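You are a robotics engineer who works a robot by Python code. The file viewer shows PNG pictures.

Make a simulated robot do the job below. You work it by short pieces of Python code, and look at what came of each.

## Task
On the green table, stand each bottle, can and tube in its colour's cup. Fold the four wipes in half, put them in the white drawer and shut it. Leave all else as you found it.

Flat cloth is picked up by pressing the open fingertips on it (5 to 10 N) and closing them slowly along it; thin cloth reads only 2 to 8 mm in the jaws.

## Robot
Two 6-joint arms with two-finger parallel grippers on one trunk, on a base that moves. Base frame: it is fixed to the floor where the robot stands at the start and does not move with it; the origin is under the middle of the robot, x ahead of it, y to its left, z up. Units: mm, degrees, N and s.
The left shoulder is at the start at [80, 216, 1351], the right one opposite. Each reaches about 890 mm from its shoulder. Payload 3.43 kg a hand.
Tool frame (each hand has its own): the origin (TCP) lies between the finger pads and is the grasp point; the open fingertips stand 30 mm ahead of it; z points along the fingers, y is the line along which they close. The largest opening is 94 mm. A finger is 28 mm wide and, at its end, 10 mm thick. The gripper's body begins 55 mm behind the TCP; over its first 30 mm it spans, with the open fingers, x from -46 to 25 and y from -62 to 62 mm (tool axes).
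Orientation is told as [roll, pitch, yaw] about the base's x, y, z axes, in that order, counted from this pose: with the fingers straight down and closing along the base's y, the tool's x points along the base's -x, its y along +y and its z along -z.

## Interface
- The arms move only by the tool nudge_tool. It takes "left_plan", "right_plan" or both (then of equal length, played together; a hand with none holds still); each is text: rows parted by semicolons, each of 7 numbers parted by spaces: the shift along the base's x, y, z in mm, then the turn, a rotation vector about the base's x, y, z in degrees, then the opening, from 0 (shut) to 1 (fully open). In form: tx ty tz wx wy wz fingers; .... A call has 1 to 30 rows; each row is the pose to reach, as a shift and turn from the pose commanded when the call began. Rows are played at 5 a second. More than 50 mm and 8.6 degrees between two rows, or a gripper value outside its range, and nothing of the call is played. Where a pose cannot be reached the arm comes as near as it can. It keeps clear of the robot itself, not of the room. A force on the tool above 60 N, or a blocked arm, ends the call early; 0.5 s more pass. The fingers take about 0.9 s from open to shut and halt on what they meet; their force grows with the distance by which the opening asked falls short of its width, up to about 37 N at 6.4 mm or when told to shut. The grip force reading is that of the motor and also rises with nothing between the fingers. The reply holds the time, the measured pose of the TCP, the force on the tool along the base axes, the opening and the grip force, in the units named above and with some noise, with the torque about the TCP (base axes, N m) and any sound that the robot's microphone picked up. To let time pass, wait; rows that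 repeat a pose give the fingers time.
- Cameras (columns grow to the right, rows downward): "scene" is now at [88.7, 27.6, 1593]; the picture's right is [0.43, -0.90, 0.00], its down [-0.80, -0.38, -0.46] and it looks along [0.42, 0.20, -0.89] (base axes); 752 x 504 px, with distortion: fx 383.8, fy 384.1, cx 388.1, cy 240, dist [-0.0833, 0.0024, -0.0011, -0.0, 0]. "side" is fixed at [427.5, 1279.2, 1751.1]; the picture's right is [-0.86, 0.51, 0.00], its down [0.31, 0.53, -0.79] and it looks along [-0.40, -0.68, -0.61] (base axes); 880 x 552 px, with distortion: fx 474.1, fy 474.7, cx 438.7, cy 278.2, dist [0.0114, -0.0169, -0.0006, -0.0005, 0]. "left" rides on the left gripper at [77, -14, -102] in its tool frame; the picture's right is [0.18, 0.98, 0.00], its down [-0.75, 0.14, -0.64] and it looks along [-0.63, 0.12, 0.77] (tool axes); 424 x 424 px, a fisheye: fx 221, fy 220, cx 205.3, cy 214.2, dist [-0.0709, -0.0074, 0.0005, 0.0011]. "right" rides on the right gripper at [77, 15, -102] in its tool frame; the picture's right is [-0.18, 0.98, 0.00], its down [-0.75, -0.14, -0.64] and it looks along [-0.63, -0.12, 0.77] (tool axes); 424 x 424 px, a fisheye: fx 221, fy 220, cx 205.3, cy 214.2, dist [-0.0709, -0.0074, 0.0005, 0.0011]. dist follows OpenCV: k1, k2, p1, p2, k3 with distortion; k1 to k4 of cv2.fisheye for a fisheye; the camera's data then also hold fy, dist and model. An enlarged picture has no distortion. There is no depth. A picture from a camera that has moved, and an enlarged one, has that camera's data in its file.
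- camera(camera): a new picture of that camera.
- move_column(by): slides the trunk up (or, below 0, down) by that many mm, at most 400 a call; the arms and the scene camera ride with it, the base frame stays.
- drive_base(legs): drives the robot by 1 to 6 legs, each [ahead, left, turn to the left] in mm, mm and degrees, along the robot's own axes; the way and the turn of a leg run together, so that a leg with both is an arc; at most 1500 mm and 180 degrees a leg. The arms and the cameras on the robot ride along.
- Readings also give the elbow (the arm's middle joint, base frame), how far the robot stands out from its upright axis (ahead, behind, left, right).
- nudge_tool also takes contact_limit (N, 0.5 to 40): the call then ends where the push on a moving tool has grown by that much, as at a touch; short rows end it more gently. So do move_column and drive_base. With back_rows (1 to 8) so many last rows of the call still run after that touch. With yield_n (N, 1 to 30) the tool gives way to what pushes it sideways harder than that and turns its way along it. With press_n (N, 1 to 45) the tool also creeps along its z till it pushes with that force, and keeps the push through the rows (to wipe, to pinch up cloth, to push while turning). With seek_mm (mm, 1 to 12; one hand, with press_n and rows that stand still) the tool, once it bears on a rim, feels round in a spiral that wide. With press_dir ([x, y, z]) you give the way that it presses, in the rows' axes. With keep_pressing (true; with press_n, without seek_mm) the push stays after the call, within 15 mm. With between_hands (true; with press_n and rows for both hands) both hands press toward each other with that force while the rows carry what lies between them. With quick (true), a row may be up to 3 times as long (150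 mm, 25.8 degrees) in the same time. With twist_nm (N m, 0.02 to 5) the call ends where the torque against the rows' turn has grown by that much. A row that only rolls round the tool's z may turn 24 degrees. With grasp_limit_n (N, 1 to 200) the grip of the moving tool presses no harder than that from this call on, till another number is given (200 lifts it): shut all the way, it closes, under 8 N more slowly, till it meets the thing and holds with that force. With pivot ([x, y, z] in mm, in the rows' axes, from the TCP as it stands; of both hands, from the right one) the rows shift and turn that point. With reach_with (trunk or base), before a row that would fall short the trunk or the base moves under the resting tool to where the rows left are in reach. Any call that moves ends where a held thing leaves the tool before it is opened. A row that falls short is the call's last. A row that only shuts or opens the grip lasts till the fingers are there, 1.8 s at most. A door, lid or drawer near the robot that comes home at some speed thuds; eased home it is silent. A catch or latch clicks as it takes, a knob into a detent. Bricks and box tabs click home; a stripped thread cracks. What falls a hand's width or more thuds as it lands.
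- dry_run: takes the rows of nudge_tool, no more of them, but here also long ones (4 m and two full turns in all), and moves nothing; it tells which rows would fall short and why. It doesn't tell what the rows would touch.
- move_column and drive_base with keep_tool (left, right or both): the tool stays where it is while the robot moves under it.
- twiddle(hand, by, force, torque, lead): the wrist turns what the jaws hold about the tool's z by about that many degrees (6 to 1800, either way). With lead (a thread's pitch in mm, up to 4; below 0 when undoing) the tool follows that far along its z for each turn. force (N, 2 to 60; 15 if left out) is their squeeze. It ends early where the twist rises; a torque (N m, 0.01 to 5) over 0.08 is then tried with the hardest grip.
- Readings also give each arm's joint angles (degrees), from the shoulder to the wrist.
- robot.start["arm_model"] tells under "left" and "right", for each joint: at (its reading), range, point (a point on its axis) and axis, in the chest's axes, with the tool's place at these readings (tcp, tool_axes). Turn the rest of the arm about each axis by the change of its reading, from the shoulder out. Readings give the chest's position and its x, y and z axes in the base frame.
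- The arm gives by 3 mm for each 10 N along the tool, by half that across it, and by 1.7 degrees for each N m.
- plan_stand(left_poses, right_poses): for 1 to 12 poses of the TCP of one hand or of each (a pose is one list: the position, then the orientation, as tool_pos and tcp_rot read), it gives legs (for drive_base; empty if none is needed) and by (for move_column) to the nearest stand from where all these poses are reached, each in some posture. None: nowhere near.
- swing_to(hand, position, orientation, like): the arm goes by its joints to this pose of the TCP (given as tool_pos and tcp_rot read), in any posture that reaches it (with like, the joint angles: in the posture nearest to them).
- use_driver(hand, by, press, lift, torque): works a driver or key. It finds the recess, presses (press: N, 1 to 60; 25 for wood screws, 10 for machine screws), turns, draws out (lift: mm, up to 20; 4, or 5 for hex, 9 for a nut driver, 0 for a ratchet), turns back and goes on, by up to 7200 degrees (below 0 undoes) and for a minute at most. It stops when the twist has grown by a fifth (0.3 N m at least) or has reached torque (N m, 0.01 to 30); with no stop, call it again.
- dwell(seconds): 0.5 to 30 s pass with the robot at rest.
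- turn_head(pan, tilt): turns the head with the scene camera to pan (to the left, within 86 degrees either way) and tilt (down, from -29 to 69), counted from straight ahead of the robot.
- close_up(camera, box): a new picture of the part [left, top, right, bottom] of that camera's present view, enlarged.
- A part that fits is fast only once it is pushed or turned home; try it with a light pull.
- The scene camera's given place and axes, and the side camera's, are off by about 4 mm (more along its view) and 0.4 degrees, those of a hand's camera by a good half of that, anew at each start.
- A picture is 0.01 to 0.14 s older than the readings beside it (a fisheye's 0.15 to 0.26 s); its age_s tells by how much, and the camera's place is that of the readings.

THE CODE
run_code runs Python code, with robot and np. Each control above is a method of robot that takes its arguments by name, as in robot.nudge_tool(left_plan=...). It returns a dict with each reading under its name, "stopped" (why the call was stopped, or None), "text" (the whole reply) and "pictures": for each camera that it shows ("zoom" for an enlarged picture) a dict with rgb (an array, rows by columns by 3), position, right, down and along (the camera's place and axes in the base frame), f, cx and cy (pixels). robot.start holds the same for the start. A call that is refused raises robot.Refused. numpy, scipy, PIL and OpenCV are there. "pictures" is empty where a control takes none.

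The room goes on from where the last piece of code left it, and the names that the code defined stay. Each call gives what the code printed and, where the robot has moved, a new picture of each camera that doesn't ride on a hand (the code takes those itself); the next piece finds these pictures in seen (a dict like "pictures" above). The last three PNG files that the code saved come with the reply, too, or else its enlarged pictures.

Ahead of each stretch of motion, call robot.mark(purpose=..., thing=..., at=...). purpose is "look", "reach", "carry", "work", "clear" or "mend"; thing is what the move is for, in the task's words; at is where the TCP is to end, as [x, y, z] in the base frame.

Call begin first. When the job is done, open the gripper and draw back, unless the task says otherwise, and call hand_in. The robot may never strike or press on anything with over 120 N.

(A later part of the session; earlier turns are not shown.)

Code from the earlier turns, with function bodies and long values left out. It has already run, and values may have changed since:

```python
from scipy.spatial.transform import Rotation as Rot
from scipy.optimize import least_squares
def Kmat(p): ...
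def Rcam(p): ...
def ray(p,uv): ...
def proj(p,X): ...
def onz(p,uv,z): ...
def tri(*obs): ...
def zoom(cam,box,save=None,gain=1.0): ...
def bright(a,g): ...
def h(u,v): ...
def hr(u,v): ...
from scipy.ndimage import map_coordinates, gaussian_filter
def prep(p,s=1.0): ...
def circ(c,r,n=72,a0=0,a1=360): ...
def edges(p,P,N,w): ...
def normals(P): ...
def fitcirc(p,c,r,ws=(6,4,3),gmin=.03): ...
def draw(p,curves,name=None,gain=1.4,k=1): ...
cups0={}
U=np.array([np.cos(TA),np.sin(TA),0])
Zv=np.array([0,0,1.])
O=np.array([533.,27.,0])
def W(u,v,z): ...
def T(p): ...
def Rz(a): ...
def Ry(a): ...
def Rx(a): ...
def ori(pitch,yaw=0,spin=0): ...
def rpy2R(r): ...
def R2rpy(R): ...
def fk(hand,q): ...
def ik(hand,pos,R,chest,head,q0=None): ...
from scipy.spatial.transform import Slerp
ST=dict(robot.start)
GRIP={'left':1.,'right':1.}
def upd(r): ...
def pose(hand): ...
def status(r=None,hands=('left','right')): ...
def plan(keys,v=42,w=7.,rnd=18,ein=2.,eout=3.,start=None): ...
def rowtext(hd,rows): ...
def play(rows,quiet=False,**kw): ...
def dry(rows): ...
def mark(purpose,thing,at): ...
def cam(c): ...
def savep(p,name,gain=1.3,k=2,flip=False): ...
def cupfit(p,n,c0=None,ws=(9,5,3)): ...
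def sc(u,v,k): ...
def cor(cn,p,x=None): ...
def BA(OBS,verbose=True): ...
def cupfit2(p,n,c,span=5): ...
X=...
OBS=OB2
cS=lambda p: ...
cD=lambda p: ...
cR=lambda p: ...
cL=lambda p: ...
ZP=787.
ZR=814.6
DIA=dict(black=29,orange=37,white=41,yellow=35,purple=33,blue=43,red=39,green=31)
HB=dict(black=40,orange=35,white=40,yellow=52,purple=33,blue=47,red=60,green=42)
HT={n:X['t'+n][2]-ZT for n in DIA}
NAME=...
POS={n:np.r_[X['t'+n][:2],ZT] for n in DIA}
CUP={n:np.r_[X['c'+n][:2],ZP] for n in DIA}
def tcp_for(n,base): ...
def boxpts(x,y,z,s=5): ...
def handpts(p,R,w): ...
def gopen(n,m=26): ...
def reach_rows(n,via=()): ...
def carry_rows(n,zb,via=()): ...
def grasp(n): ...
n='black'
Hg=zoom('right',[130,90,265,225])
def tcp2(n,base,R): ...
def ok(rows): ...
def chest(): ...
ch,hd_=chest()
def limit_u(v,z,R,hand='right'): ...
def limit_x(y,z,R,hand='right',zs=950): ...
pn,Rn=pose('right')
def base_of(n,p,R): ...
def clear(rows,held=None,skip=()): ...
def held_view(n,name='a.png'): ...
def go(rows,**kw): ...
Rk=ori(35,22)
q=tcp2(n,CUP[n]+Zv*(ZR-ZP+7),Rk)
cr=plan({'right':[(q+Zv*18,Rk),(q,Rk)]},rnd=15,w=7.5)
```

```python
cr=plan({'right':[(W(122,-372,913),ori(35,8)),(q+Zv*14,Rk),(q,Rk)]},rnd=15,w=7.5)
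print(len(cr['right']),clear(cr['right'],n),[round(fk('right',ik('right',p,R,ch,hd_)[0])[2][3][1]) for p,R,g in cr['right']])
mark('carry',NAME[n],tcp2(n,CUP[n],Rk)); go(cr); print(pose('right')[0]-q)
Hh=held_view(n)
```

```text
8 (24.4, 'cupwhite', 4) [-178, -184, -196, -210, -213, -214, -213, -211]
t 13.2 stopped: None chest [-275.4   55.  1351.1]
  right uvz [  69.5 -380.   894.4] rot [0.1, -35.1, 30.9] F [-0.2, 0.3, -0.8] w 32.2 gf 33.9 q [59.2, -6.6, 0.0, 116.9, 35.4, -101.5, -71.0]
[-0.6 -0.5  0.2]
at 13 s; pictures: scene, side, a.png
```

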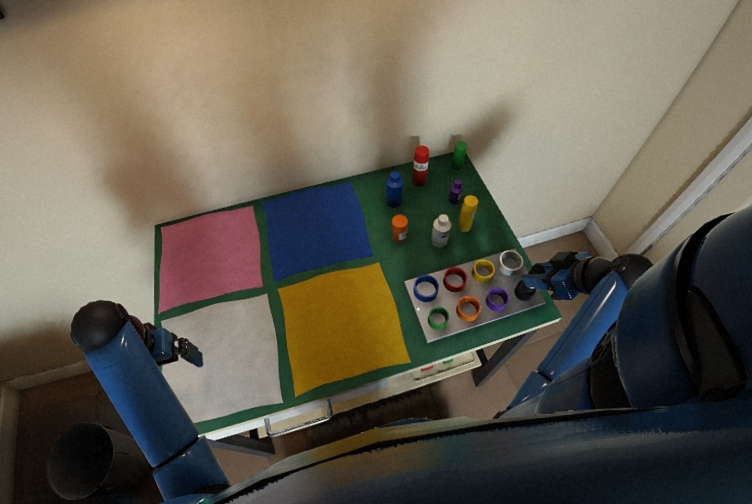

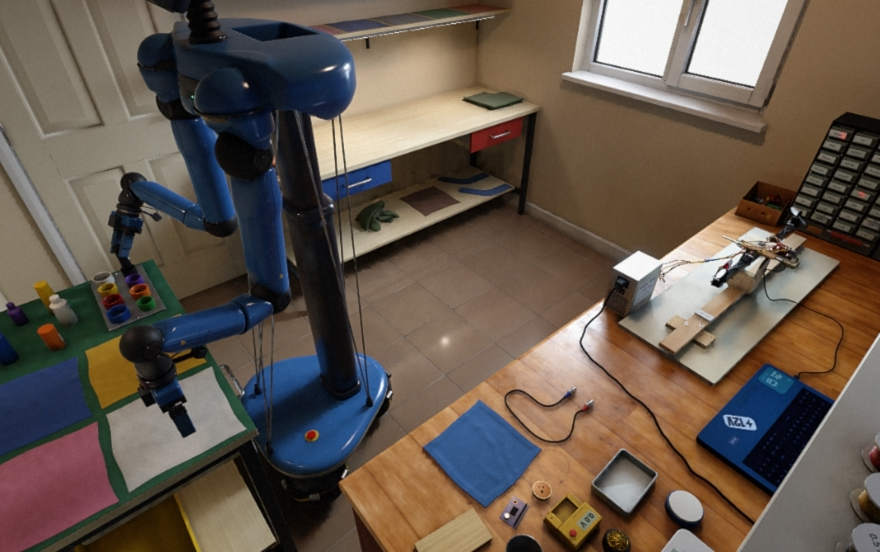

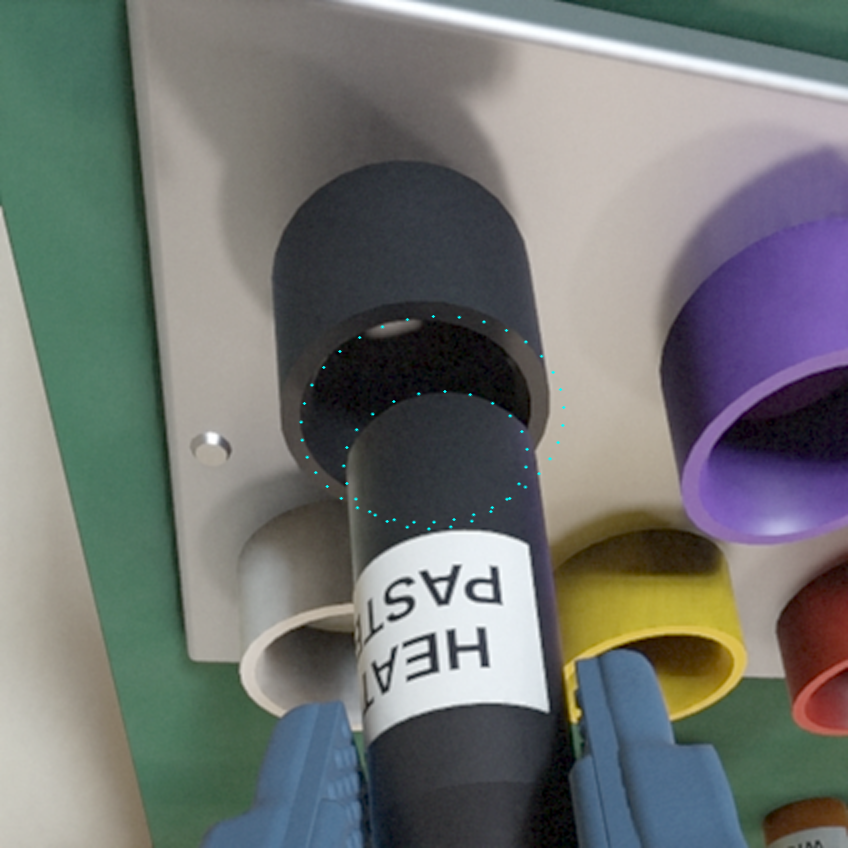

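```python
def cupfit3(pc,n,c,span=5,dz=(0,),mask=None):
    _,ro,ri=cups0[n]; ro*=.987; ri*=.987
    F=prep(pc,.8); gy,gx=np.gradient(F,axis=0),np.gradient(F,axis=1)
    def score(cc):
        s=0
        for r in(ro,ri):
            P=proj(pc,circ(cc,r,90)); N=normals(P)
            g=np.stack([map_coordinates(gx[...,k],[P[:,1],P[:,0]],order=1)*N[:,0]+map_coordinates(gy[...,k],[P[:,1],P[:,0]],order=1)*N[:,1] for k in range(3)],-1)
            s+=np.sqrt(np.linalg.norm(g,axis=1)).mean()
        return s
    out=[]
    for z in dz:
        o=np.array(pc['position']); cc=np.array(c,float); cc=o+(cc-o)*(cc[2]+z-o[2])/(cc[2]-o[2])
        for sp,st in[(span,.7),(.8,.2)]:
            s,cc=max(((score(cc+[dx,dy,0]),tuple(cc+[dx,dy,0])) for dx in np.arange(-sp,sp+.01,st) for dy in np.arange(-sp,sp+.01,st))); cc=np.array(cc)
        out.append((s,tuple(cc)))
    return np.array(max(out)[1]),out
prep(Hh,.8); pc=cR(Hh)
c,out=cupfit3(pc,'black',X['cblack'],6,dz=(-3,-2,-1,0,1,2,3))
for s,cc in out: print(round(s,4),T(cc)-T(X['cblack']))
Hw=zoom('right',[130,60,330,200]); prep(Hw,.8); pw=cR(Hw); cv=[]
for nn in('black','purple','yellow','red','orange'):
    c2,_=cupfit3(pw,nn,X['c'+nn],6); print(nn,T(c2)-T(X['c'+nn])); cv+=[circ(c2,cups0[nn][1]*.987,24)]
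draw(pw,cv,'a.png',k=2)
```

```text
0.3435 [ 0.7 -2.4 -3. ]
0.3775 [-0.1 -2.5 -2. ]
0.4043 [-1.  -2.8 -1. ]
0.4076 [-1.8 -3.1  0. ]
0.3922 [-2.6 -3.3  1. ]
0.3552 [-3.5 -3.6  2. ]
0.3159 [-4.4 -3.7  3. ]
black [-1.8 -3.1  0. ]
purple [-1.9 -3.8  0. ]
yellow [-3.1 -4.5  0. ]
red [-3.  -5.2  0. ]
orange [-1.8 -4.1  0. ]
at 13 s; pictures: a.png
```

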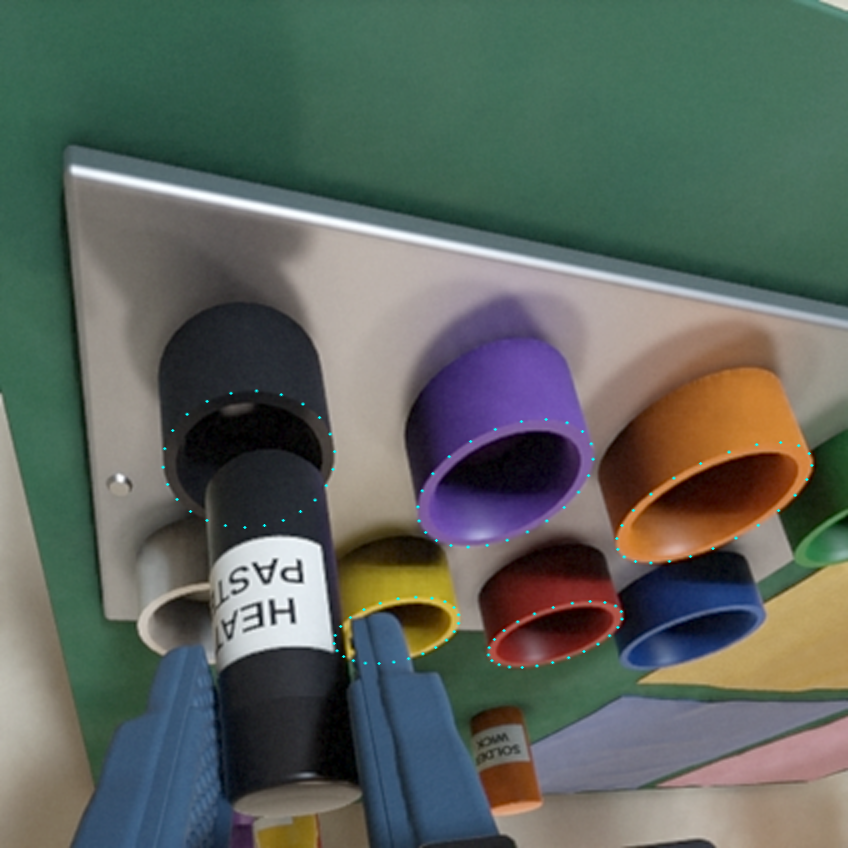

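```python
for nn in('black','purple','yellow','red','orange','blue'):
    c2,_=cupfit3(pw,nn,X['c'+nn]+W(-2,-4,0)-O,4); OBS.append(('right',Hw,'c'+nn,proj(pw,c2),.3))
pg=cR(Hg); c2,r2,e,k=fitcirc(pg,X['tblack'],14.5,(6,4,3)); print(T(c2),r2,e,k); OBS.append(('right',Hg,'tblack',proj(pg,c2),.4))
Xold=X; X=BA(OBS)
pc=cR(Hh); c,_=cupfit3(pc,'black',X['cblack'],4); print('cup by this view',T(c))
```

```text
[ 246.2 -161.4  858.6] 14.44340579164893 0.21219393893666183 58
scene [-0.17, -0.42, 0.54, 0.38, -0.12, -0.13]
side [0.12, -0.1, 0.67, 0.13, 0.13, -0.11]
right [-1.09, 0.36, 3.32, 0.34, 0.15, -0.03]
left [-0.0, -0.0, 0.0, 0.0, -0.0, 0.0]
shifts [[-0.2, -0.1, -0.0], [0.2, 0.0, 0.0], [-0.0, -0.0, -0.0], [0.5, -0.7, 0.6], [-0.6, 0.4, -1.2], [0.1, 0.4, 0.7], [-0.0, -0.1, -0.1]]
res [('ri', 'cyellow', np.float64(1.1)), ('ri', 'cwhite', np.float64(1.0))] rms 0.2904276432007947
cblack [  77.6 -379.4  813.1]
cblue [ 153.6 -163.7  813. ]
cgreen [  77.7 -163.9  813.1]
corange [  77.6 -235.5  813.1]
cpurple [  77.8 -307.4  813.1]
cred [ 153.6 -235.6  813. ]
cwhite [ 153.7 -378.9  813.1]
cyellow [ 153.7 -307.7  813. ]
tblack [ 248.6 -162.8  857.6]
tblue [ 429.3 -179.2  886.3]
tgreen [ 496.1 -392.2  861.8]
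torange [ 319.4 -156.1  846.7]
tpurple [ 386.1 -336.4  851.9]
tred [ 477.8 -268.7  895.6]
twhite [ 275.6 -247.   877.3]
tyellow [ 296.5 -324.7  887. ]
cup by this view [  76.6 -379.9  813.1]
at 13 s; pictures: none, as the robot has not moved
```

```python
ZT=779.8; ZP=785.8; ZR=813.1
HT={n:X['t'+n][2]-ZT for n in DIA}
POS={n:np.r_[X['t'+n][:2],ZT] for n in DIA}; CUP={n:np.r_[X['c'+n][:2],ZP] for n in DIA}
def footfit(pc,n,b,r=None):
    """centre of the held thing's foot from its near arc and its two side outlines"""
    r=r or DIA[n]/2; b=np.array(b,float); o=np.array(pc['position']); prep(pc,.8)
    for w in(9,5,3):
        a=np.degrees(np.arctan2(*(o-b)[[1,0]])); C=circ(b,r,30,a-70,a+70); P=proj(pc,C); N=normals(P); N[0]=N[1]; N[-1]=N[-2]
        E,g,k=edges(pc,P,N,w); A=onz(pc,E[k],b[2])
        t=np.degrees(np.arccos(r/np.linalg.norm((o-b)[:2]))); D=[]
        for sgn in(-1,1):
            e=circ(b,r,1,a+sgn*t,a+sgn*t+1)[0]; P=proj(pc,[e+Zv*z for z in np.linspace(4,24,12)]); d=P[-1]-P[0]; N=np.tile(np.array([d[1],-d[0]])/np.linalg.norm(d),(12,1))
            E,g,k=edges(pc,P,N,w)
            if k.sum()>1: D.append(ray(pc,E[k])[:,:2])
        D=np.concatenate(D); D/=np.linalg.norm(D,axis=1)[:,None]
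        s=least_squares(lambda q:np.r_[np.hypot(A[:,0]-q[0],A[:,1]-q[1])-q[2],abs(D[:,0]*(q[1]-o[1])-D[:,1]*(q[0]-o[0]))-q[2],(q[2]-DIA[n]/2)*.5],[b[0],b[1],r],loss='cauchy',f_scale=.3)
        b[:2]=s.x[:2]; r=s.x[2]
    return b,r,np.median(abs(s.fun))
p,R=pose('right'); b0=base_of(n,p,R); b0[2]=ZT+p[2]-853.2
fw=R[:,2]*[1,1,0]; fw/=np.linalg.norm(fw)
b,rr_,e=footfit(pc,n,b0+2.5*fw); print('foot',T(b),'model',T(b0),rr_,e,'cup',T(c))
draw(pc,[circ(b,rr_,24),circ(c,21.3,36)],'a.png',k=2,gain=1.8)
d=c-b; d[2]=0; print('correction',d)
assert np.linalg.norm(d)<6
def insert(n,d,drop):
    p,R=pose('right'); g=GRIP['right']
    rows=[(p+d*min(1,(i+1)/1.)-Zv*z,R,g) for i,z in enumerate([3]+list(np.linspace(3,drop,5)[1:]))]
    return play({'right':rows},contact_limit=7)
r=insert(n,d,b[2]-ZP-.3); print(r['text'][:300]); print(p[2]-pose('right')[0][2],b[2]-ZP)
```

```text
foot [  78.1 -376.6  821. ] model [  74.9 -377.9  821. ] 15.099014943458547 0.10060513675704819 cup [  76.6 -379.9  813.1]
correction [-0.9 -3.5  0. ]
t 15.0 stopped: None chest [-275.9   55.5 1351.2]
  right uvz [  68.8 -383.2  861.3] rot [-0.1, -35.2, 30.9] F [-1.2, 0.3, 0.8] w 32.2 gf 33.6 q [59.7, -7.3, 0.0, 111.4, 35.1, -96.6, -75.0]
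time_s: 15.0
left_tool_pos: [592.8, 425.4, 878.8]
left_tcp_rot: [0.0, -0.1, 9.1]
left_ft_force: [1.5, 0.6, -0.6]
left_moment: [-0.17, 0.26, -0.13]
left_grip_width: 94.1
left_grasp_force: 0.1
left_joint angles: [19.6, -0.7, 0.0, 114.7, 0.0, -114.0, -19.7]
left_elbow: [325.0, 278.0, 989.0]
right_tool_
33.10000000000002 35.19999999999982
at 15 s; pictures: scene, side, a.png
```

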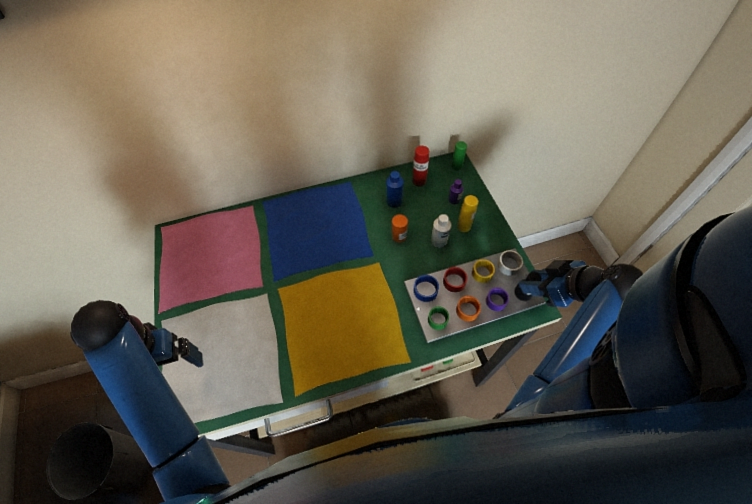

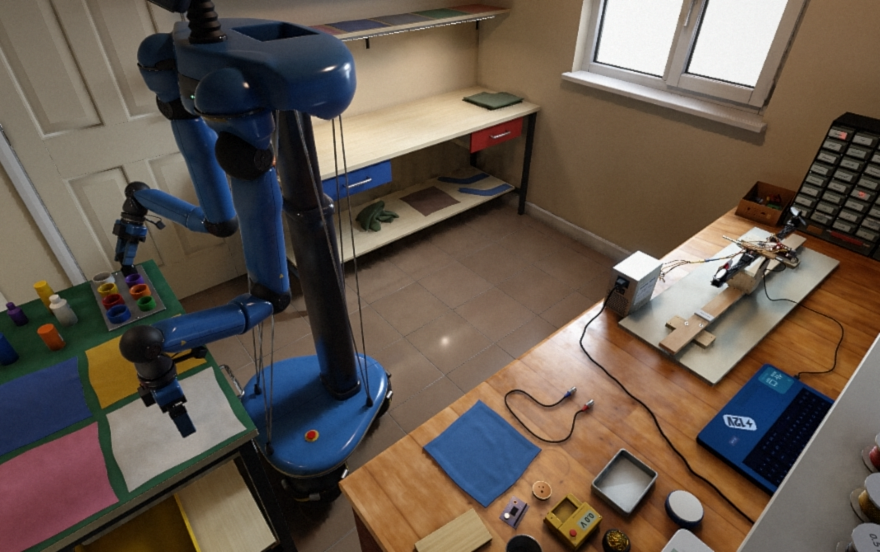

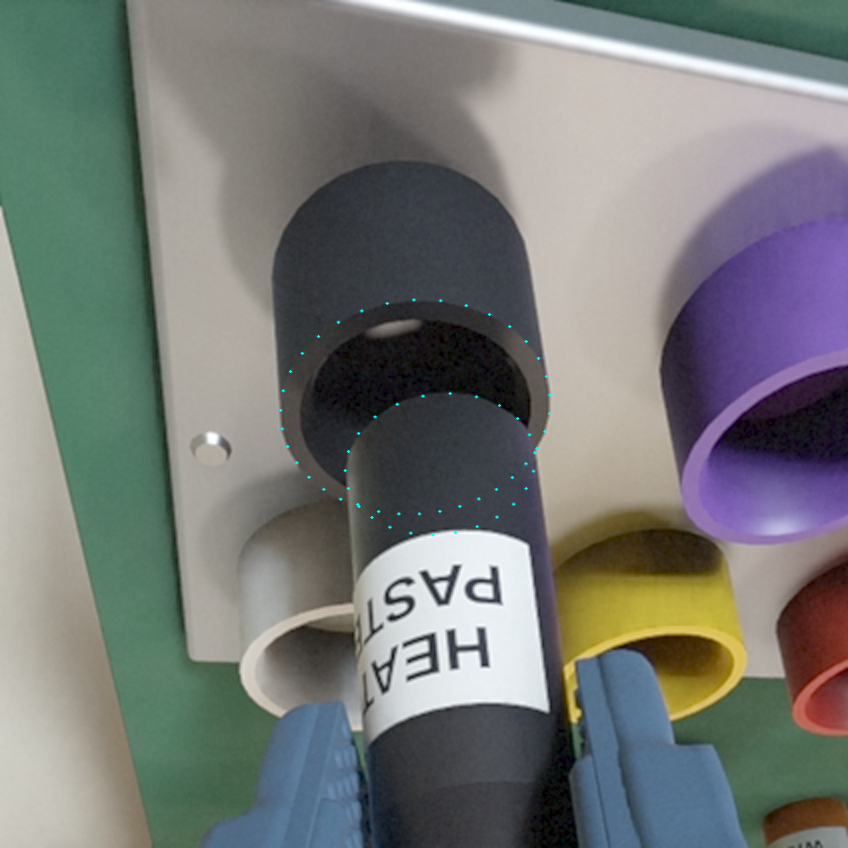

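```python
DIA={k:v+1 for k,v in DIA.items()}
POS['black']=CUP['black'].copy()
def release_reach(prev,n,yaw,zlift=None,via=(),m=24):
    """open, draw back from the cup, and go on to the next grasp in one path"""
    p,R=pose('right'); Rn=ori(35,yaw); g=tcp2(n,POS[n],Rn); go_=(DIA[prev]+16)/94
    up=HT[prev]-HB[prev]+14
    a=p+Zv*up-R[:,2]*[1,1,0]*8
    back=(HT[n]-HB[n]+14)/np.cos(np.radians(35)); pre=g-back*Rn[:,2]
    if zlift: a2=[(np.r_[(a+(pre-a)*.25)[:2],zlift],None,None)]
    keys=[(a,R,go_)]+list(via)+[(pre,Rn,(DIA[n]+m)/94),(g,Rn,(DIA[n]+m)/94)]
    rows=plan({'right':keys},eout=3.5,start={'right':(p,R,go_)})
    return {'right':[(p,R,go_)]},rows
def close_on(n):
    p,R=pose('right'); r=play({'right':[(p,R,(DIA[n]-4)/94)]*2}); assert abs(r['right_grip_width']-DIA[n]-1)<4; 
    global ZGRASP; ZGRASP=pose('right')[0][2]; return r
def elb(rows): return [int(fk('right',ik('right',p,R,*chest())[0])[2][3][1]) for p,R,g in rows['right']]
n='white'
op,rr=release_reach('black',n,-12,via=[(W(140,-345,935),ori(35,5),.6)])
print(len(rr['right']),clear(rr['right']),elb(rr),ok(rr))
```

```text
12 (7.7, 'black', 0) [-209, -214, -212, -210, -209, -209, -212, -215, -218, -220, -221, -222] (True, 'every row is in reach')
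at 15 s; pictures: scene, side
```

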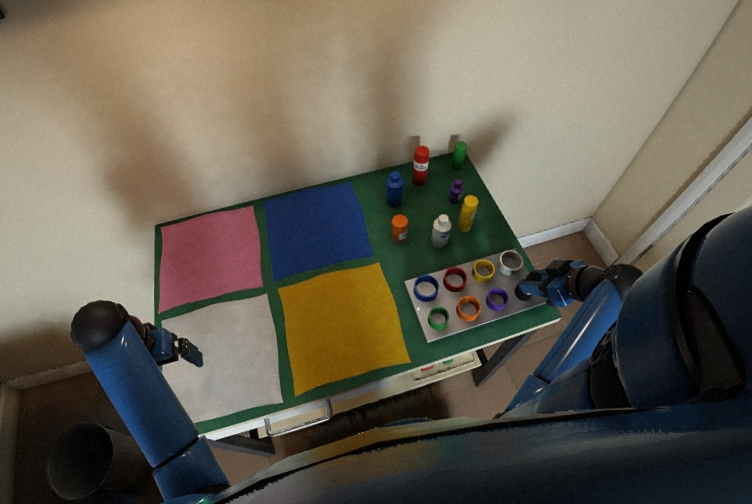

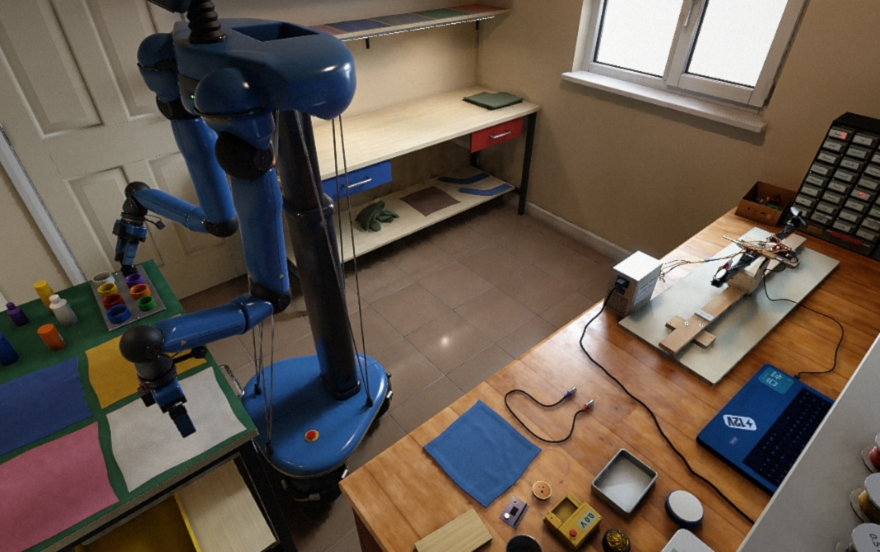

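```python
_clear=clear
def clear(rows,held=None,skip=()):
    D=[]
    for a,b in zip(rows[:-1],rows[1:]):
        sl=Slerp([0,1],Rot.from_matrix([a[1],b[1]]))
        D+=[(a[0]+(b[0]-a[0])*t,sl(t).as_matrix(),min(a[2],b[2]) ) for t in(0,.33,.67)]
    return _clear(D+[rows[-1]],held,skip)
def carry_rows(n,zb,yaw,via=(),start=None):
    p,R=pose('right') if start is None else start; Rn=ori(35,yaw); q=tcp2(n,CUP[n]+Zv*(ZR-ZP+8),Rn); up=zb-ZT
    return plan({'right':[(p+Zv*up,R)]+list(via)+[(np.r_[q[:2],max(p[2]+up,q[2]+12)],Rn),(q,Rn)]},rnd=20,start={'right':(p,R,(DIA[n]-4)/94)})
def measure(n):
    H=zoom('right',[120,60,275,205]); prep(H,.8); pc=cR(H); p,R=pose('right'); b0=base_of(n,p,R); b0[2]=ZT+p[2]-ZGRASP
    c,_=cupfit3(pc,n,X['c'+n],4); b,r,e=footfit(pc,n,b0); d=c-b; d[2]=0
    print('foot-model',T(b)-T(b0),'dia %.1f err %.2f'%(2*r,e),'cup-model',T(c)-T(X['c'+n]),'corr',d)
    draw(pc,[circ(b,r,24),circ(c,cups0[n][1]*.987,36)],'a.png',k=1.5,gain=1.6); return d,b[2]-ZP,r
def pick_carry(prev,n,yaw,zb,yaw2,via1=(),via2=(),run=True):
    op,rr=release_reach(prev,n,yaw,via=via1); cr=carry_rows(n,zb,yaw2,via2,start=rr['right'][-1][:2])
    c1,c2=clear(rr['right']),clear(cr['right'],n); print(len(rr['right']),c1,len(cr['right']),c2,'elbow',max(elb(rr)),max(elb(cr)))
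    both={'right':rr['right'][1::2]+cr['right'][::2]+cr['right'][-1:]}; g,t=ok(both); print(t)
    assert c1[0]>4 and c2[0]>5 and g
    if not run: return
    mark('clear',NAME[prev],pose('right')[0]); play(op,quiet=True)
    mark('reach',NAME[n],rr['right'][-1][0]); r=go(rr); assert not r['stopped']
    print('off',pose('right')[0]-rr['right'][-1][0]); close_on(n)
    cr=carry_rows(n,zb,yaw2,via2); mark('carry',NAME[n],tcp2(n,CUP[n],ori(35,yaw2))); r=go(cr); assert not r['stopped']
    return measure(n)
M=pick_carry('black','white',-12,836,-12,via1=[(W(140,-345,935),ori(35,5),.6)])
```

```text
12 (7.7, 'black', 0) 9 (14.8, 'yellow', 6) elbow -209 -208
every row is in reach
t 18.5 stopped: None chest [-275.1   54.9 1351.1]
  right uvz [ 269.9 -245.2  852.4] rot [0.0, -35.0, -3.0] F [0.2, 0.7, -1.2] w 65.8 gf 0.1 q [9.5, 0.0, 0.0, 102.3, -1.6, -67.3, 2.8]
off [-0.2  0.6  0. ]
t 19.8 stopped: None chest [-275.4   54.9 1351.1]
  right uvz [ 270.  -245.5  853.1] rot [0.0, -35.0, -3.0] F [0.2, 0.4, -1.1] w 41.3 gf 18.1 q [9.5, 0.1, 0.0, 102.3, -1.6, -67.4, 2.8]
t 22.0 stopped: None chest [-275.2   54.8 1351.1]
  right uvz [ 147.8 -378.4  892.9] rot [0.1, -35.0, -3.1] F [-0.1, 1.3, -1.6] w 41.3 gf 18.2 q [40.1, -7.8, 0.0, 117.8, 16.0, -78.7, -26.7]
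foot-model [ 0.4 -0.7  0. ] dia 42.4 err 0.08 cup-model [-2.4 -0.3  0. ] corr [-2.7  0.7  0. ]
at 22 s; pictures: scene, side, a.png
```

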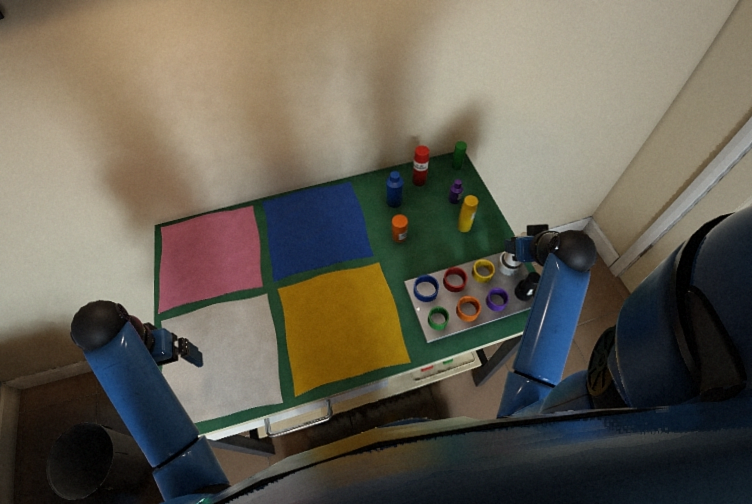

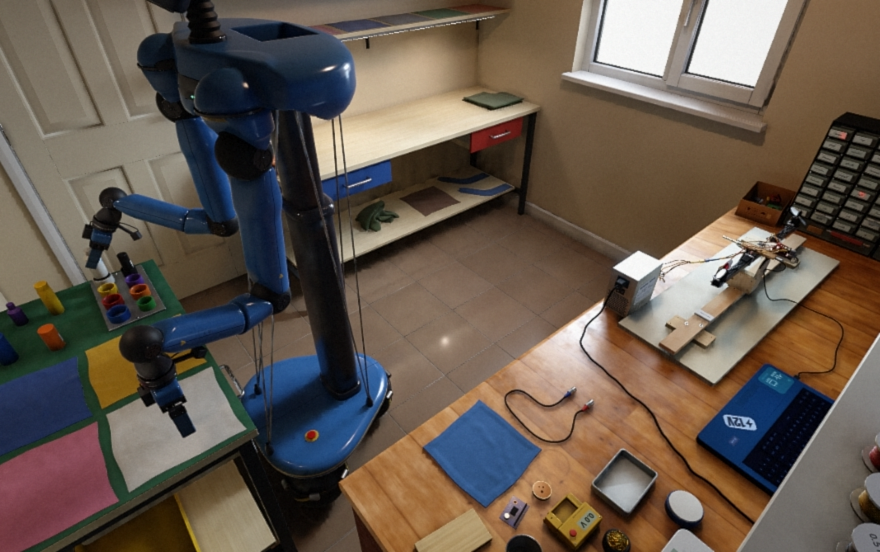

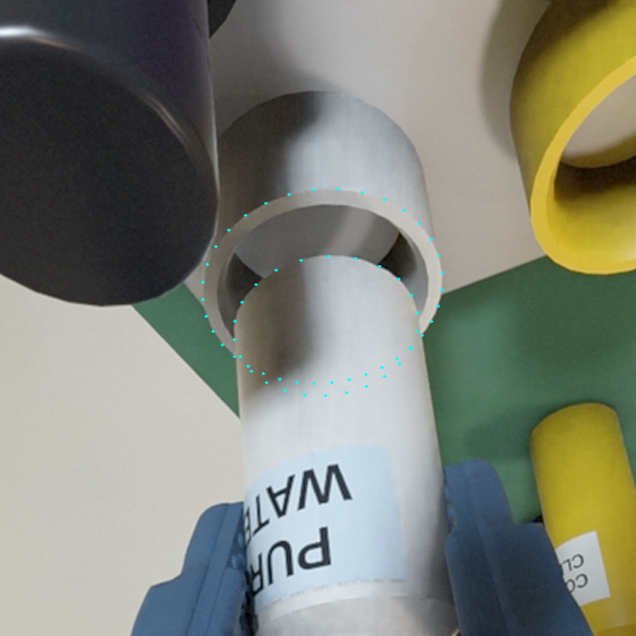

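```python
def put(n,M,k=.75):
    d,drop,r=M; assert np.linalg.norm(d)<5.5; d=d*k
    p,R=pose('right'); g=GRIP['right']; drop-=.3
    rows=[(p+d-Zv*z,R,g) for z in [3]+list(np.linspace(3,drop,5)[1:])]
    c=clear(rows,n); print('insert clearance',c); assert c[0]>2.5
    r=go({'right':rows},contact_limit=7); done=p[2]-pose('right')[0][2]; print('sank %.1f of %.1f'%(done,drop))
    assert done>drop-4
    POS[n]=CUP[n].copy()
put('white',M)
Hx=cam('right'); savep(Hx,'a.png',flip=True,k=1.5)
pick_carry('white','yellow',-12,836,-25,run=False)
```

```text
insert clearance (13.1, 'cupwhite', 12)
t 23.7 stopped: None chest [-275.1   55.  1351.2]
  right uvz [ 146.5 -376.6  861.1] rot [0.1, -35.3, -3.1] F [2.4, 1.2, 0.7] w 41.3 gf 17.8 q [40.1, -9.2, 0.0, 113.2, 16.5, -72.7, -28.4]
sank 31.8 of 33.5
10 (3.4, 'white', 5) 8 (17.3, 'white', 21) elbow -202 -196
every row is in reach
Traceback (most recent call last):
  File "code29", line 12, in <module>
    pick_carry('white','yellow',-12,836,-25,run=False)
    ~~~~~~~~~~^^^^^^^^^^^^^^^^^^^^^^^^^^^^^^^^^^^^^^^^
  File "code28", line 21, in pick_carry
    assert c1[0]>4 and c2[0]>5 and g
           ^^^^^^^^^^^^^^^^^^^^^^^^^
AssertionError
at 24 s; pictures: scene, side, a.png
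```

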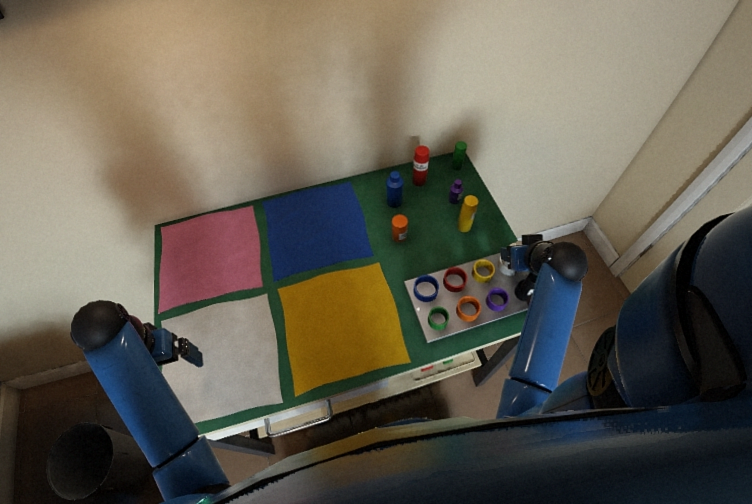

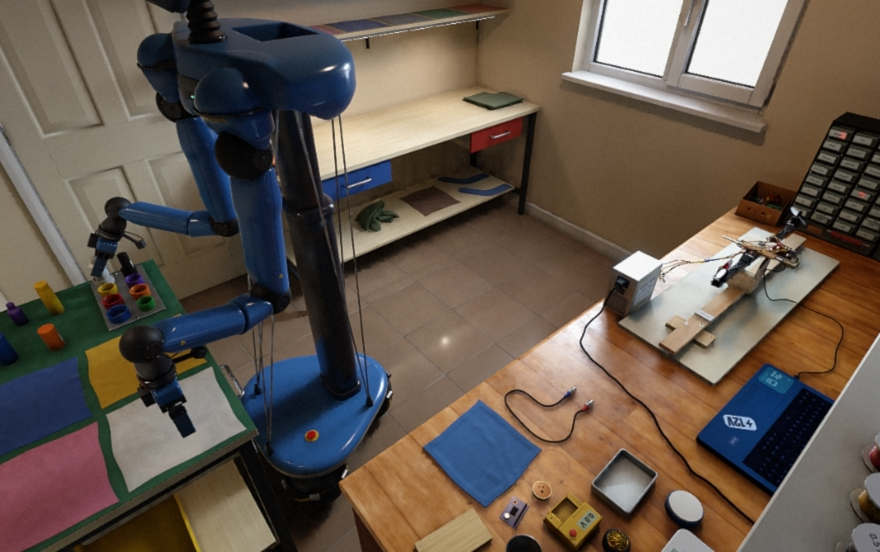

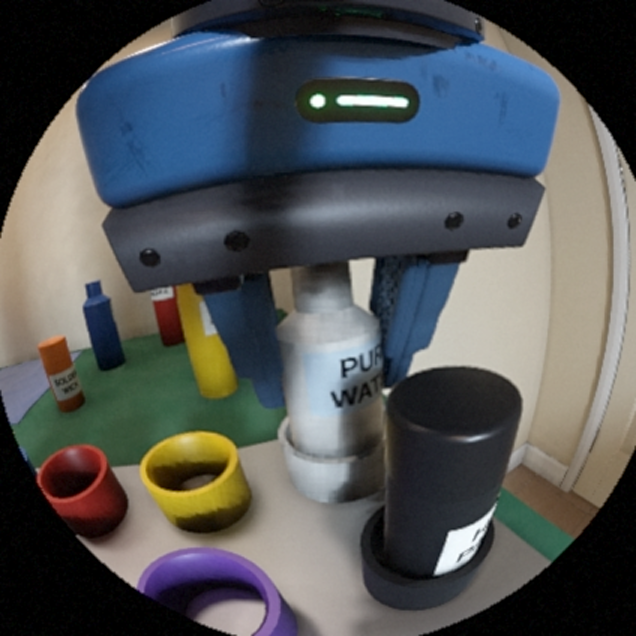

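```python
ZP=ZT+7.5
for k_ in CUP: CUP[k_][2]=ZP
for k_ in('black','white'): POS[k_]=CUP[k_].copy()
def release_reach(prev,n,yaw,via=(),m=24):
    p,R=pose('right'); Rn=ori(35,yaw); g=tcp2(n,POS[n],Rn); go_=(DIA[prev]+17)/94
    a=p+Zv*(HT[prev]-HB[prev]+26)-R[:,2]*[1,1,0]*6
    back=(HT[n]-HB[n]+18)/np.cos(np.radians(35)); pre=g-back*Rn[:,2]
    keys=[(a,R,go_)]+list(via)+[(pre,Rn,(DIA[n]+m)/94),(g,Rn,(DIA[n]+m)/94)]
    return {'right':[(p,R,go_)]},plan({'right':keys},eout=3.5,start={'right':(p,R,go_)})
M=pick_carry('white','yellow',-12,836,-18)
```

```text
10 (6.5, 'white', 4) 8 (18.8, 'white', 21) elbow -202 -193
every row is in reach
t 27.3 stopped: None chest [-275.3   54.9 1351.1]
  right uvz [ 290.5 -323.9  863.4] rot [0.0, -34.9, -2.6] F [1.4, 0.5, 0.1] w 59.3 gf 0.1 q [20.4, 6.7, 0.0, 96.5, 5.3, -68.7, -9.1]
off [-0.3 -0.5 -1. ]
t 29.0 stopped: None chest [-275.4   54.9 1351.1]
  right uvz [ 289.8 -323.4  863.1] rot [-0.1, -34.8, -2.5] F [1.6, 0.5, 0.6] w 36.7 gf 22.7 q [20.4, 6.6, 0.0, 96.6, 5.3, -68.7, -9.1]
t 31.0 stopped: None chest [-275.2   54.8 1351.1]
  right uvz [ 148.5 -307.1  906. ] rot [0.2, -35.1, -8.8] F [0.3, 0.6, -3.0] w 36.7 gf 22.7 q [25.3, -14.1, 0.0, 125.8, 4.5, -76.9, -7.1]
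foot-model [2.3 0.  0. ] dia 36.5 err 0.09 cup-model [-1.5  1.2  0. ] corr [-4.4  1.6  0. ]
at 31 s; pictures: scene, side, a.png
```

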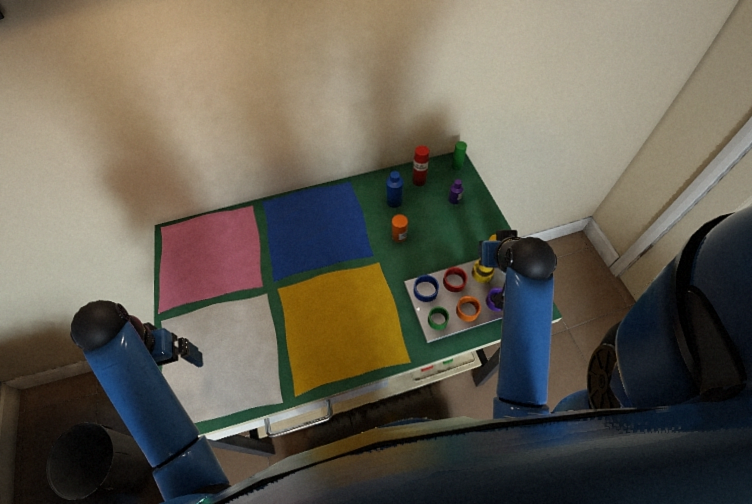

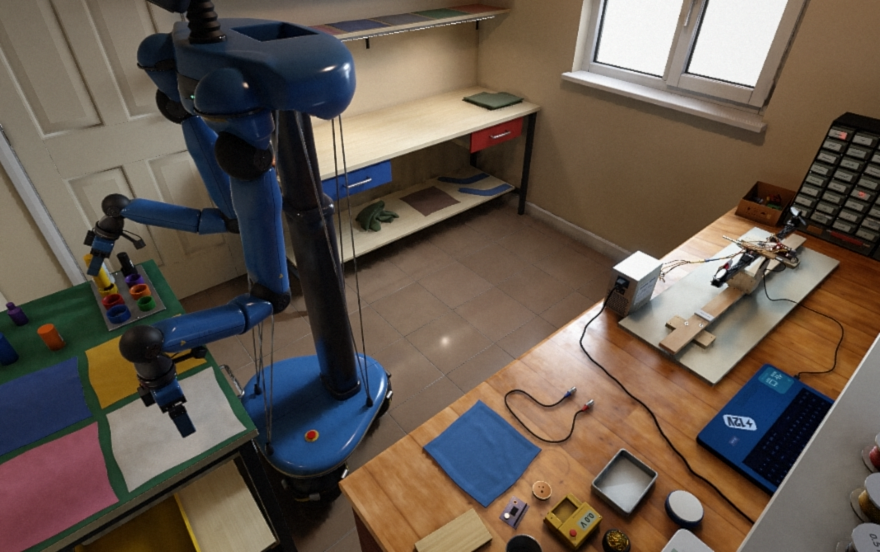

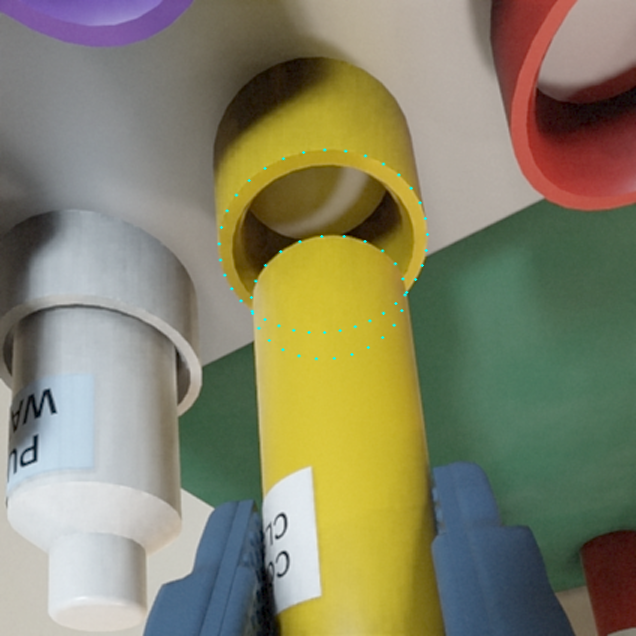

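```python
put('yellow',M,k=.62)
M=pick_carry('yellow','orange',-25,836,-35)
```

```text
insert clearance (12.5, 'white', 12)
t 32.8 stopped: None chest [-275.3   54.8 1351.1]
  right uvz [ 146.3 -304.8  871.1] rot [0.1, -35.1, -8.7] F [0.4, 1.3, -2.1] w 36.7 gf 22.9 q [25.1, -15.7, 0.0, 120.8, 4.5, -70.3, -7.4]
sank 34.9 of 35.1
12 (5.4, 'white', 0) 11 (21.7, 'cupred', 22) elbow -189 -202
every row is in reach
t 36.5 stopped: None chest [-275.1   55.  1351.1]
  right uvz [ 314.1 -154.   846.9] rot [0.0, -35.0, -15.8] F [1.3, 1.3, -0.5] w 60.7 gf 0.1 q [-8.1, 8.1, 0.0, 91.6, -19.4, -70.4, 34.8]
off [-0.1 -0.4 -0.5]
t 37.7 stopped: None chest [-275.3   55.  1351.1]
  right uvz [ 313.2 -153.5  847.9] rot [0.0, -35.1, -15.8] F [1.1, 1.3, 0.5] w 37.0 gf 14.5 q [-8.2, 8.0, 0.0, 91.9, -19.4, -70.6, 34.8]
t 40.2 stopped: None chest [-275.3   54.9 1351.1]
  right uvz [  73.5 -232.3  888.4] rot [0.0, -34.8, -25.8] F [0.8, 1.7, -1.2] w 37.0 gf 14.1 q [1.2, -29.1, 0.0, 133.0, -19.3, -74.7, 34.0]
foot-model [-0.3 -0.9  0. ] dia 38.3 err 0.11 cup-model [-3.7  2.2  0. ] corr [-4.4  2.6  0. ]
at 40 s; pictures: scene, side, a.png
```

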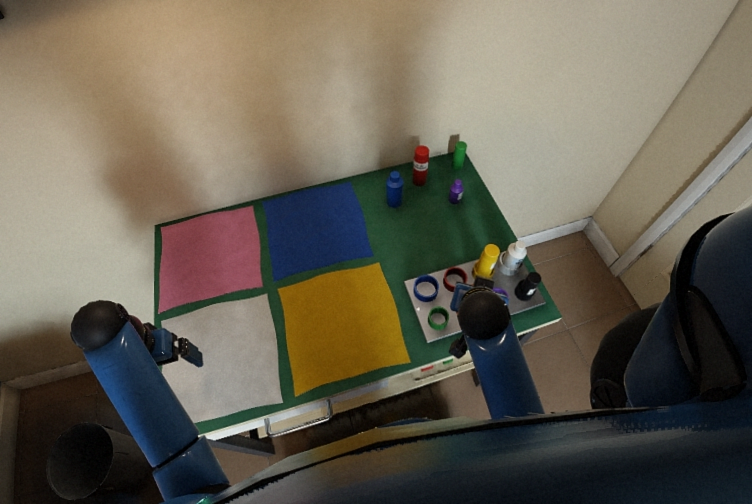

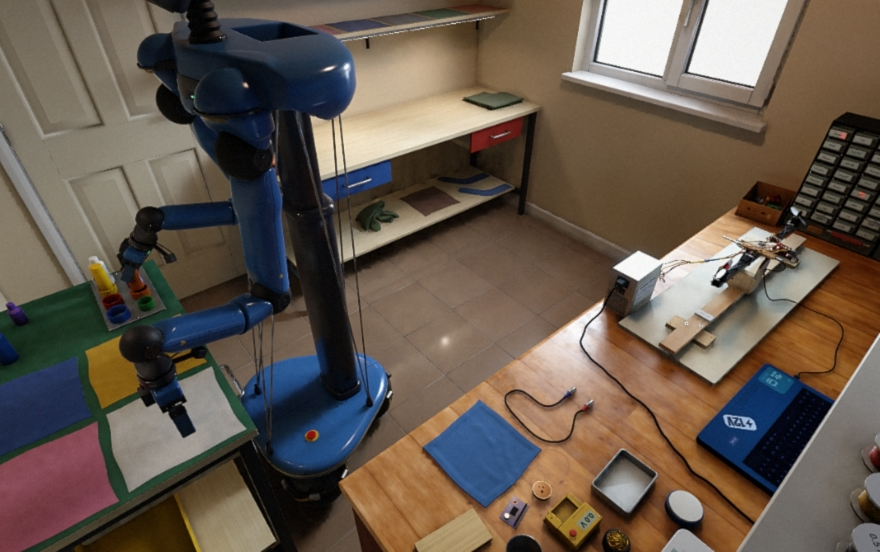

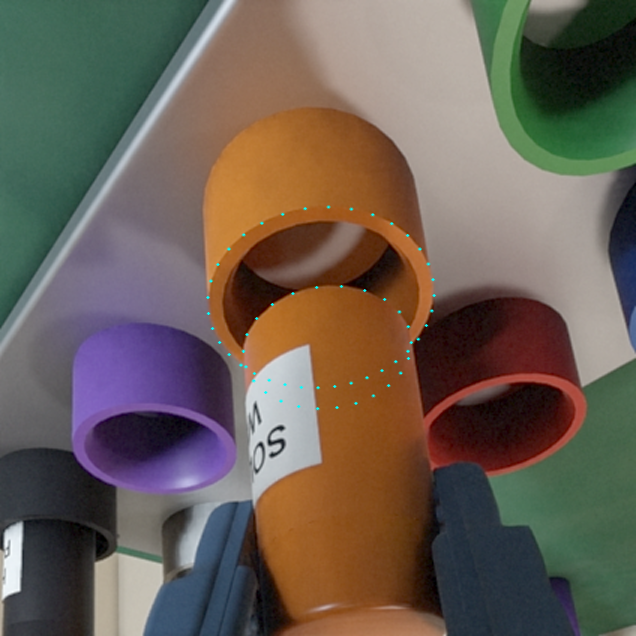

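```python
Hq=zoom('right',[90,40,310,210]); prep(Hq,.8); pq=cR(Hq)
c,out=cupfit3(pq,'orange',X['corange']+W(-3,2,0)-O,4,dz=(-4,-3,-2,-1,0,1,2))
for s,cc in out: print(round(s,4),T(cc)-T(X['corange']))
cv=[];obs=[]
for nn in('orange','purple','red','green','blue'):
    c2,_=cupfit3(pq,nn,X['c'+nn]+W(-3,2,0)-O,5); print(nn,T(c2)-T(X['c'+nn])); cv+=[circ(c2,cups0[nn][1]*.987,24)]; obs.append((nn,ray(pq,proj(pq,c2))))
draw(pq,cv,'a.png',k=2)
o=np.array(pq['position'])
s=least_squares(lambda d:np.ravel([(X['c'+nn]+d-o)-r_*(r_@(X['c'+nn]+d-o)) for nn,r_ in obs[:4]]),np.zeros(3)); print('shift of all cups (uvz)',T(O+s.x),np.round(s.fun,1))
```

```text
0.4714 [-1.4  0.2 -4. ]
0.4805 [-2.1  0.7 -3. ]
0.4855 [-2.5  1.2 -2. ]
0.4821 [-3.3  1.9 -1. ]
0.4718 [-3.8  2.3  0. ]
0.4558 [-4.5  2.8  1. ]
0.4352 [-5.1  3.4  2. ]
orange [-3.8  2.2  0. ]
purple [-4.5  4.7  0. ]
red [-6.4  2.3  0. ]
green [-3.8  1.1  0. ]
blue [-5.6  0.9  0. ]
shift of all cups (uvz) [-1.9  0.5 -2.9] [-0.2  0.1 -0.2  0.2 -0.1  0.3  0.2  0.4  0.1 -0.2 -0.4 -0.2]
at 40 s; pictures: a.png
```

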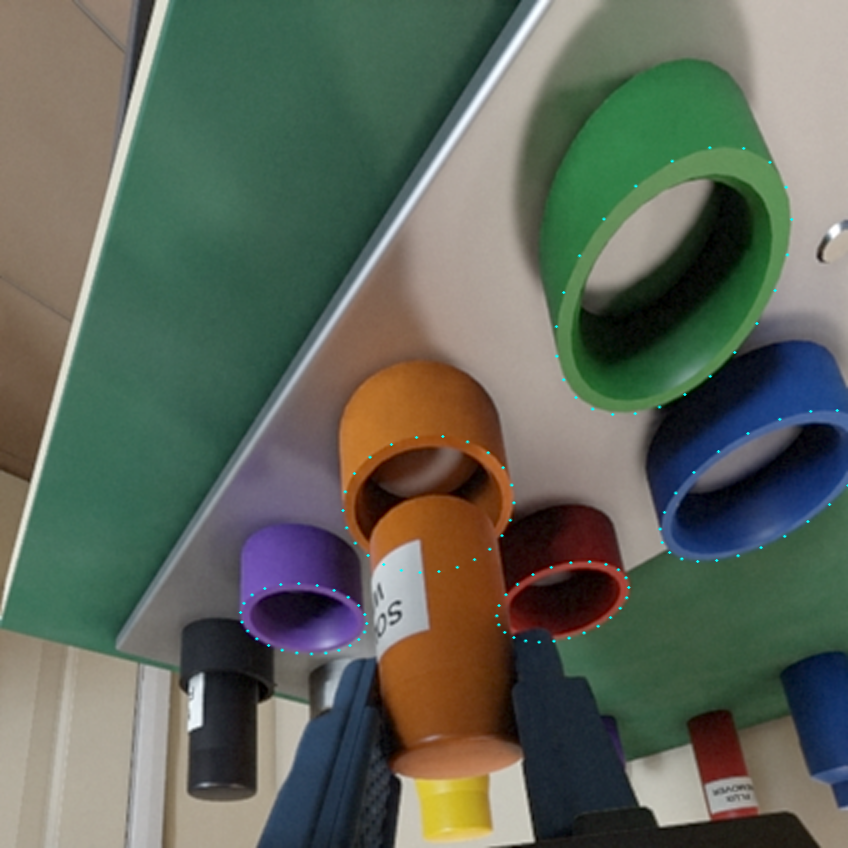

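```python
put('orange',(M[0],M[1]+1,M[2]),k=.42)
def measure(n):
    H=zoom('right',[120,60,275,205]); prep(H,.8); pc=cR(H); p,R=pose('right'); b0=base_of(n,p,R); b0[2]=ZT+p[2]-ZGRASP
    c,_=cupfit3(pc,n,X['c'+n],5,dz=(-4,-3,-2,-1,0,1,2)); b,r,e=footfit(pc,n,b0); o=np.array(pc['position'])
    draw(pc,[circ(b,r,24),circ(c,cups0[n][1]*.987,36)],'a.png',k=1.5,gain=1.6)
    b2=o+(b-o)*(DIA[n]/2+.1)/r; d=c-b2; d[2]=0
    print('foot-model',T(b2)-T(b0),'dia %.1f err %.2f'%(2*r,e),'cup-model',T(c)-T(X['c'+n]),'corr',d)
    return d,b[2]-ZP,r
for yaw2 in(-50,-55):
  for via2 in([],):
    try: pick_carry('orange','purple',-30,912,yaw2,via1=[(W(130,-225,935),ori(35,-33))],via2=via2,run=False)
    except AssertionError: print('no')
```

```text
insert clearance (8.4, 'cuporange', 12)
t 41.9 stopped: None chest [-275.4   55.1 1351.2]
  right uvz [  72.2 -230.6  855.8] rot [0.0, -34.9, -25.9] F [1.8, 1.8, 1.6] w 37.0 gf 14.4 q [0.7, -29.8, 0.0, 127.4, -20.2, -68.9, 36.8]
sank 32.6 of 33.7
13 (7.0, 'orange', 2) 16 (16.7, 'yellow', 31) elbow -213 -186
every row is in reach
13 (7.0, 'orange', 2) 16 (16.7, 'yellow', 31) elbow -213 -192
every row is in reach
at 42 s; pictures: scene, side
```

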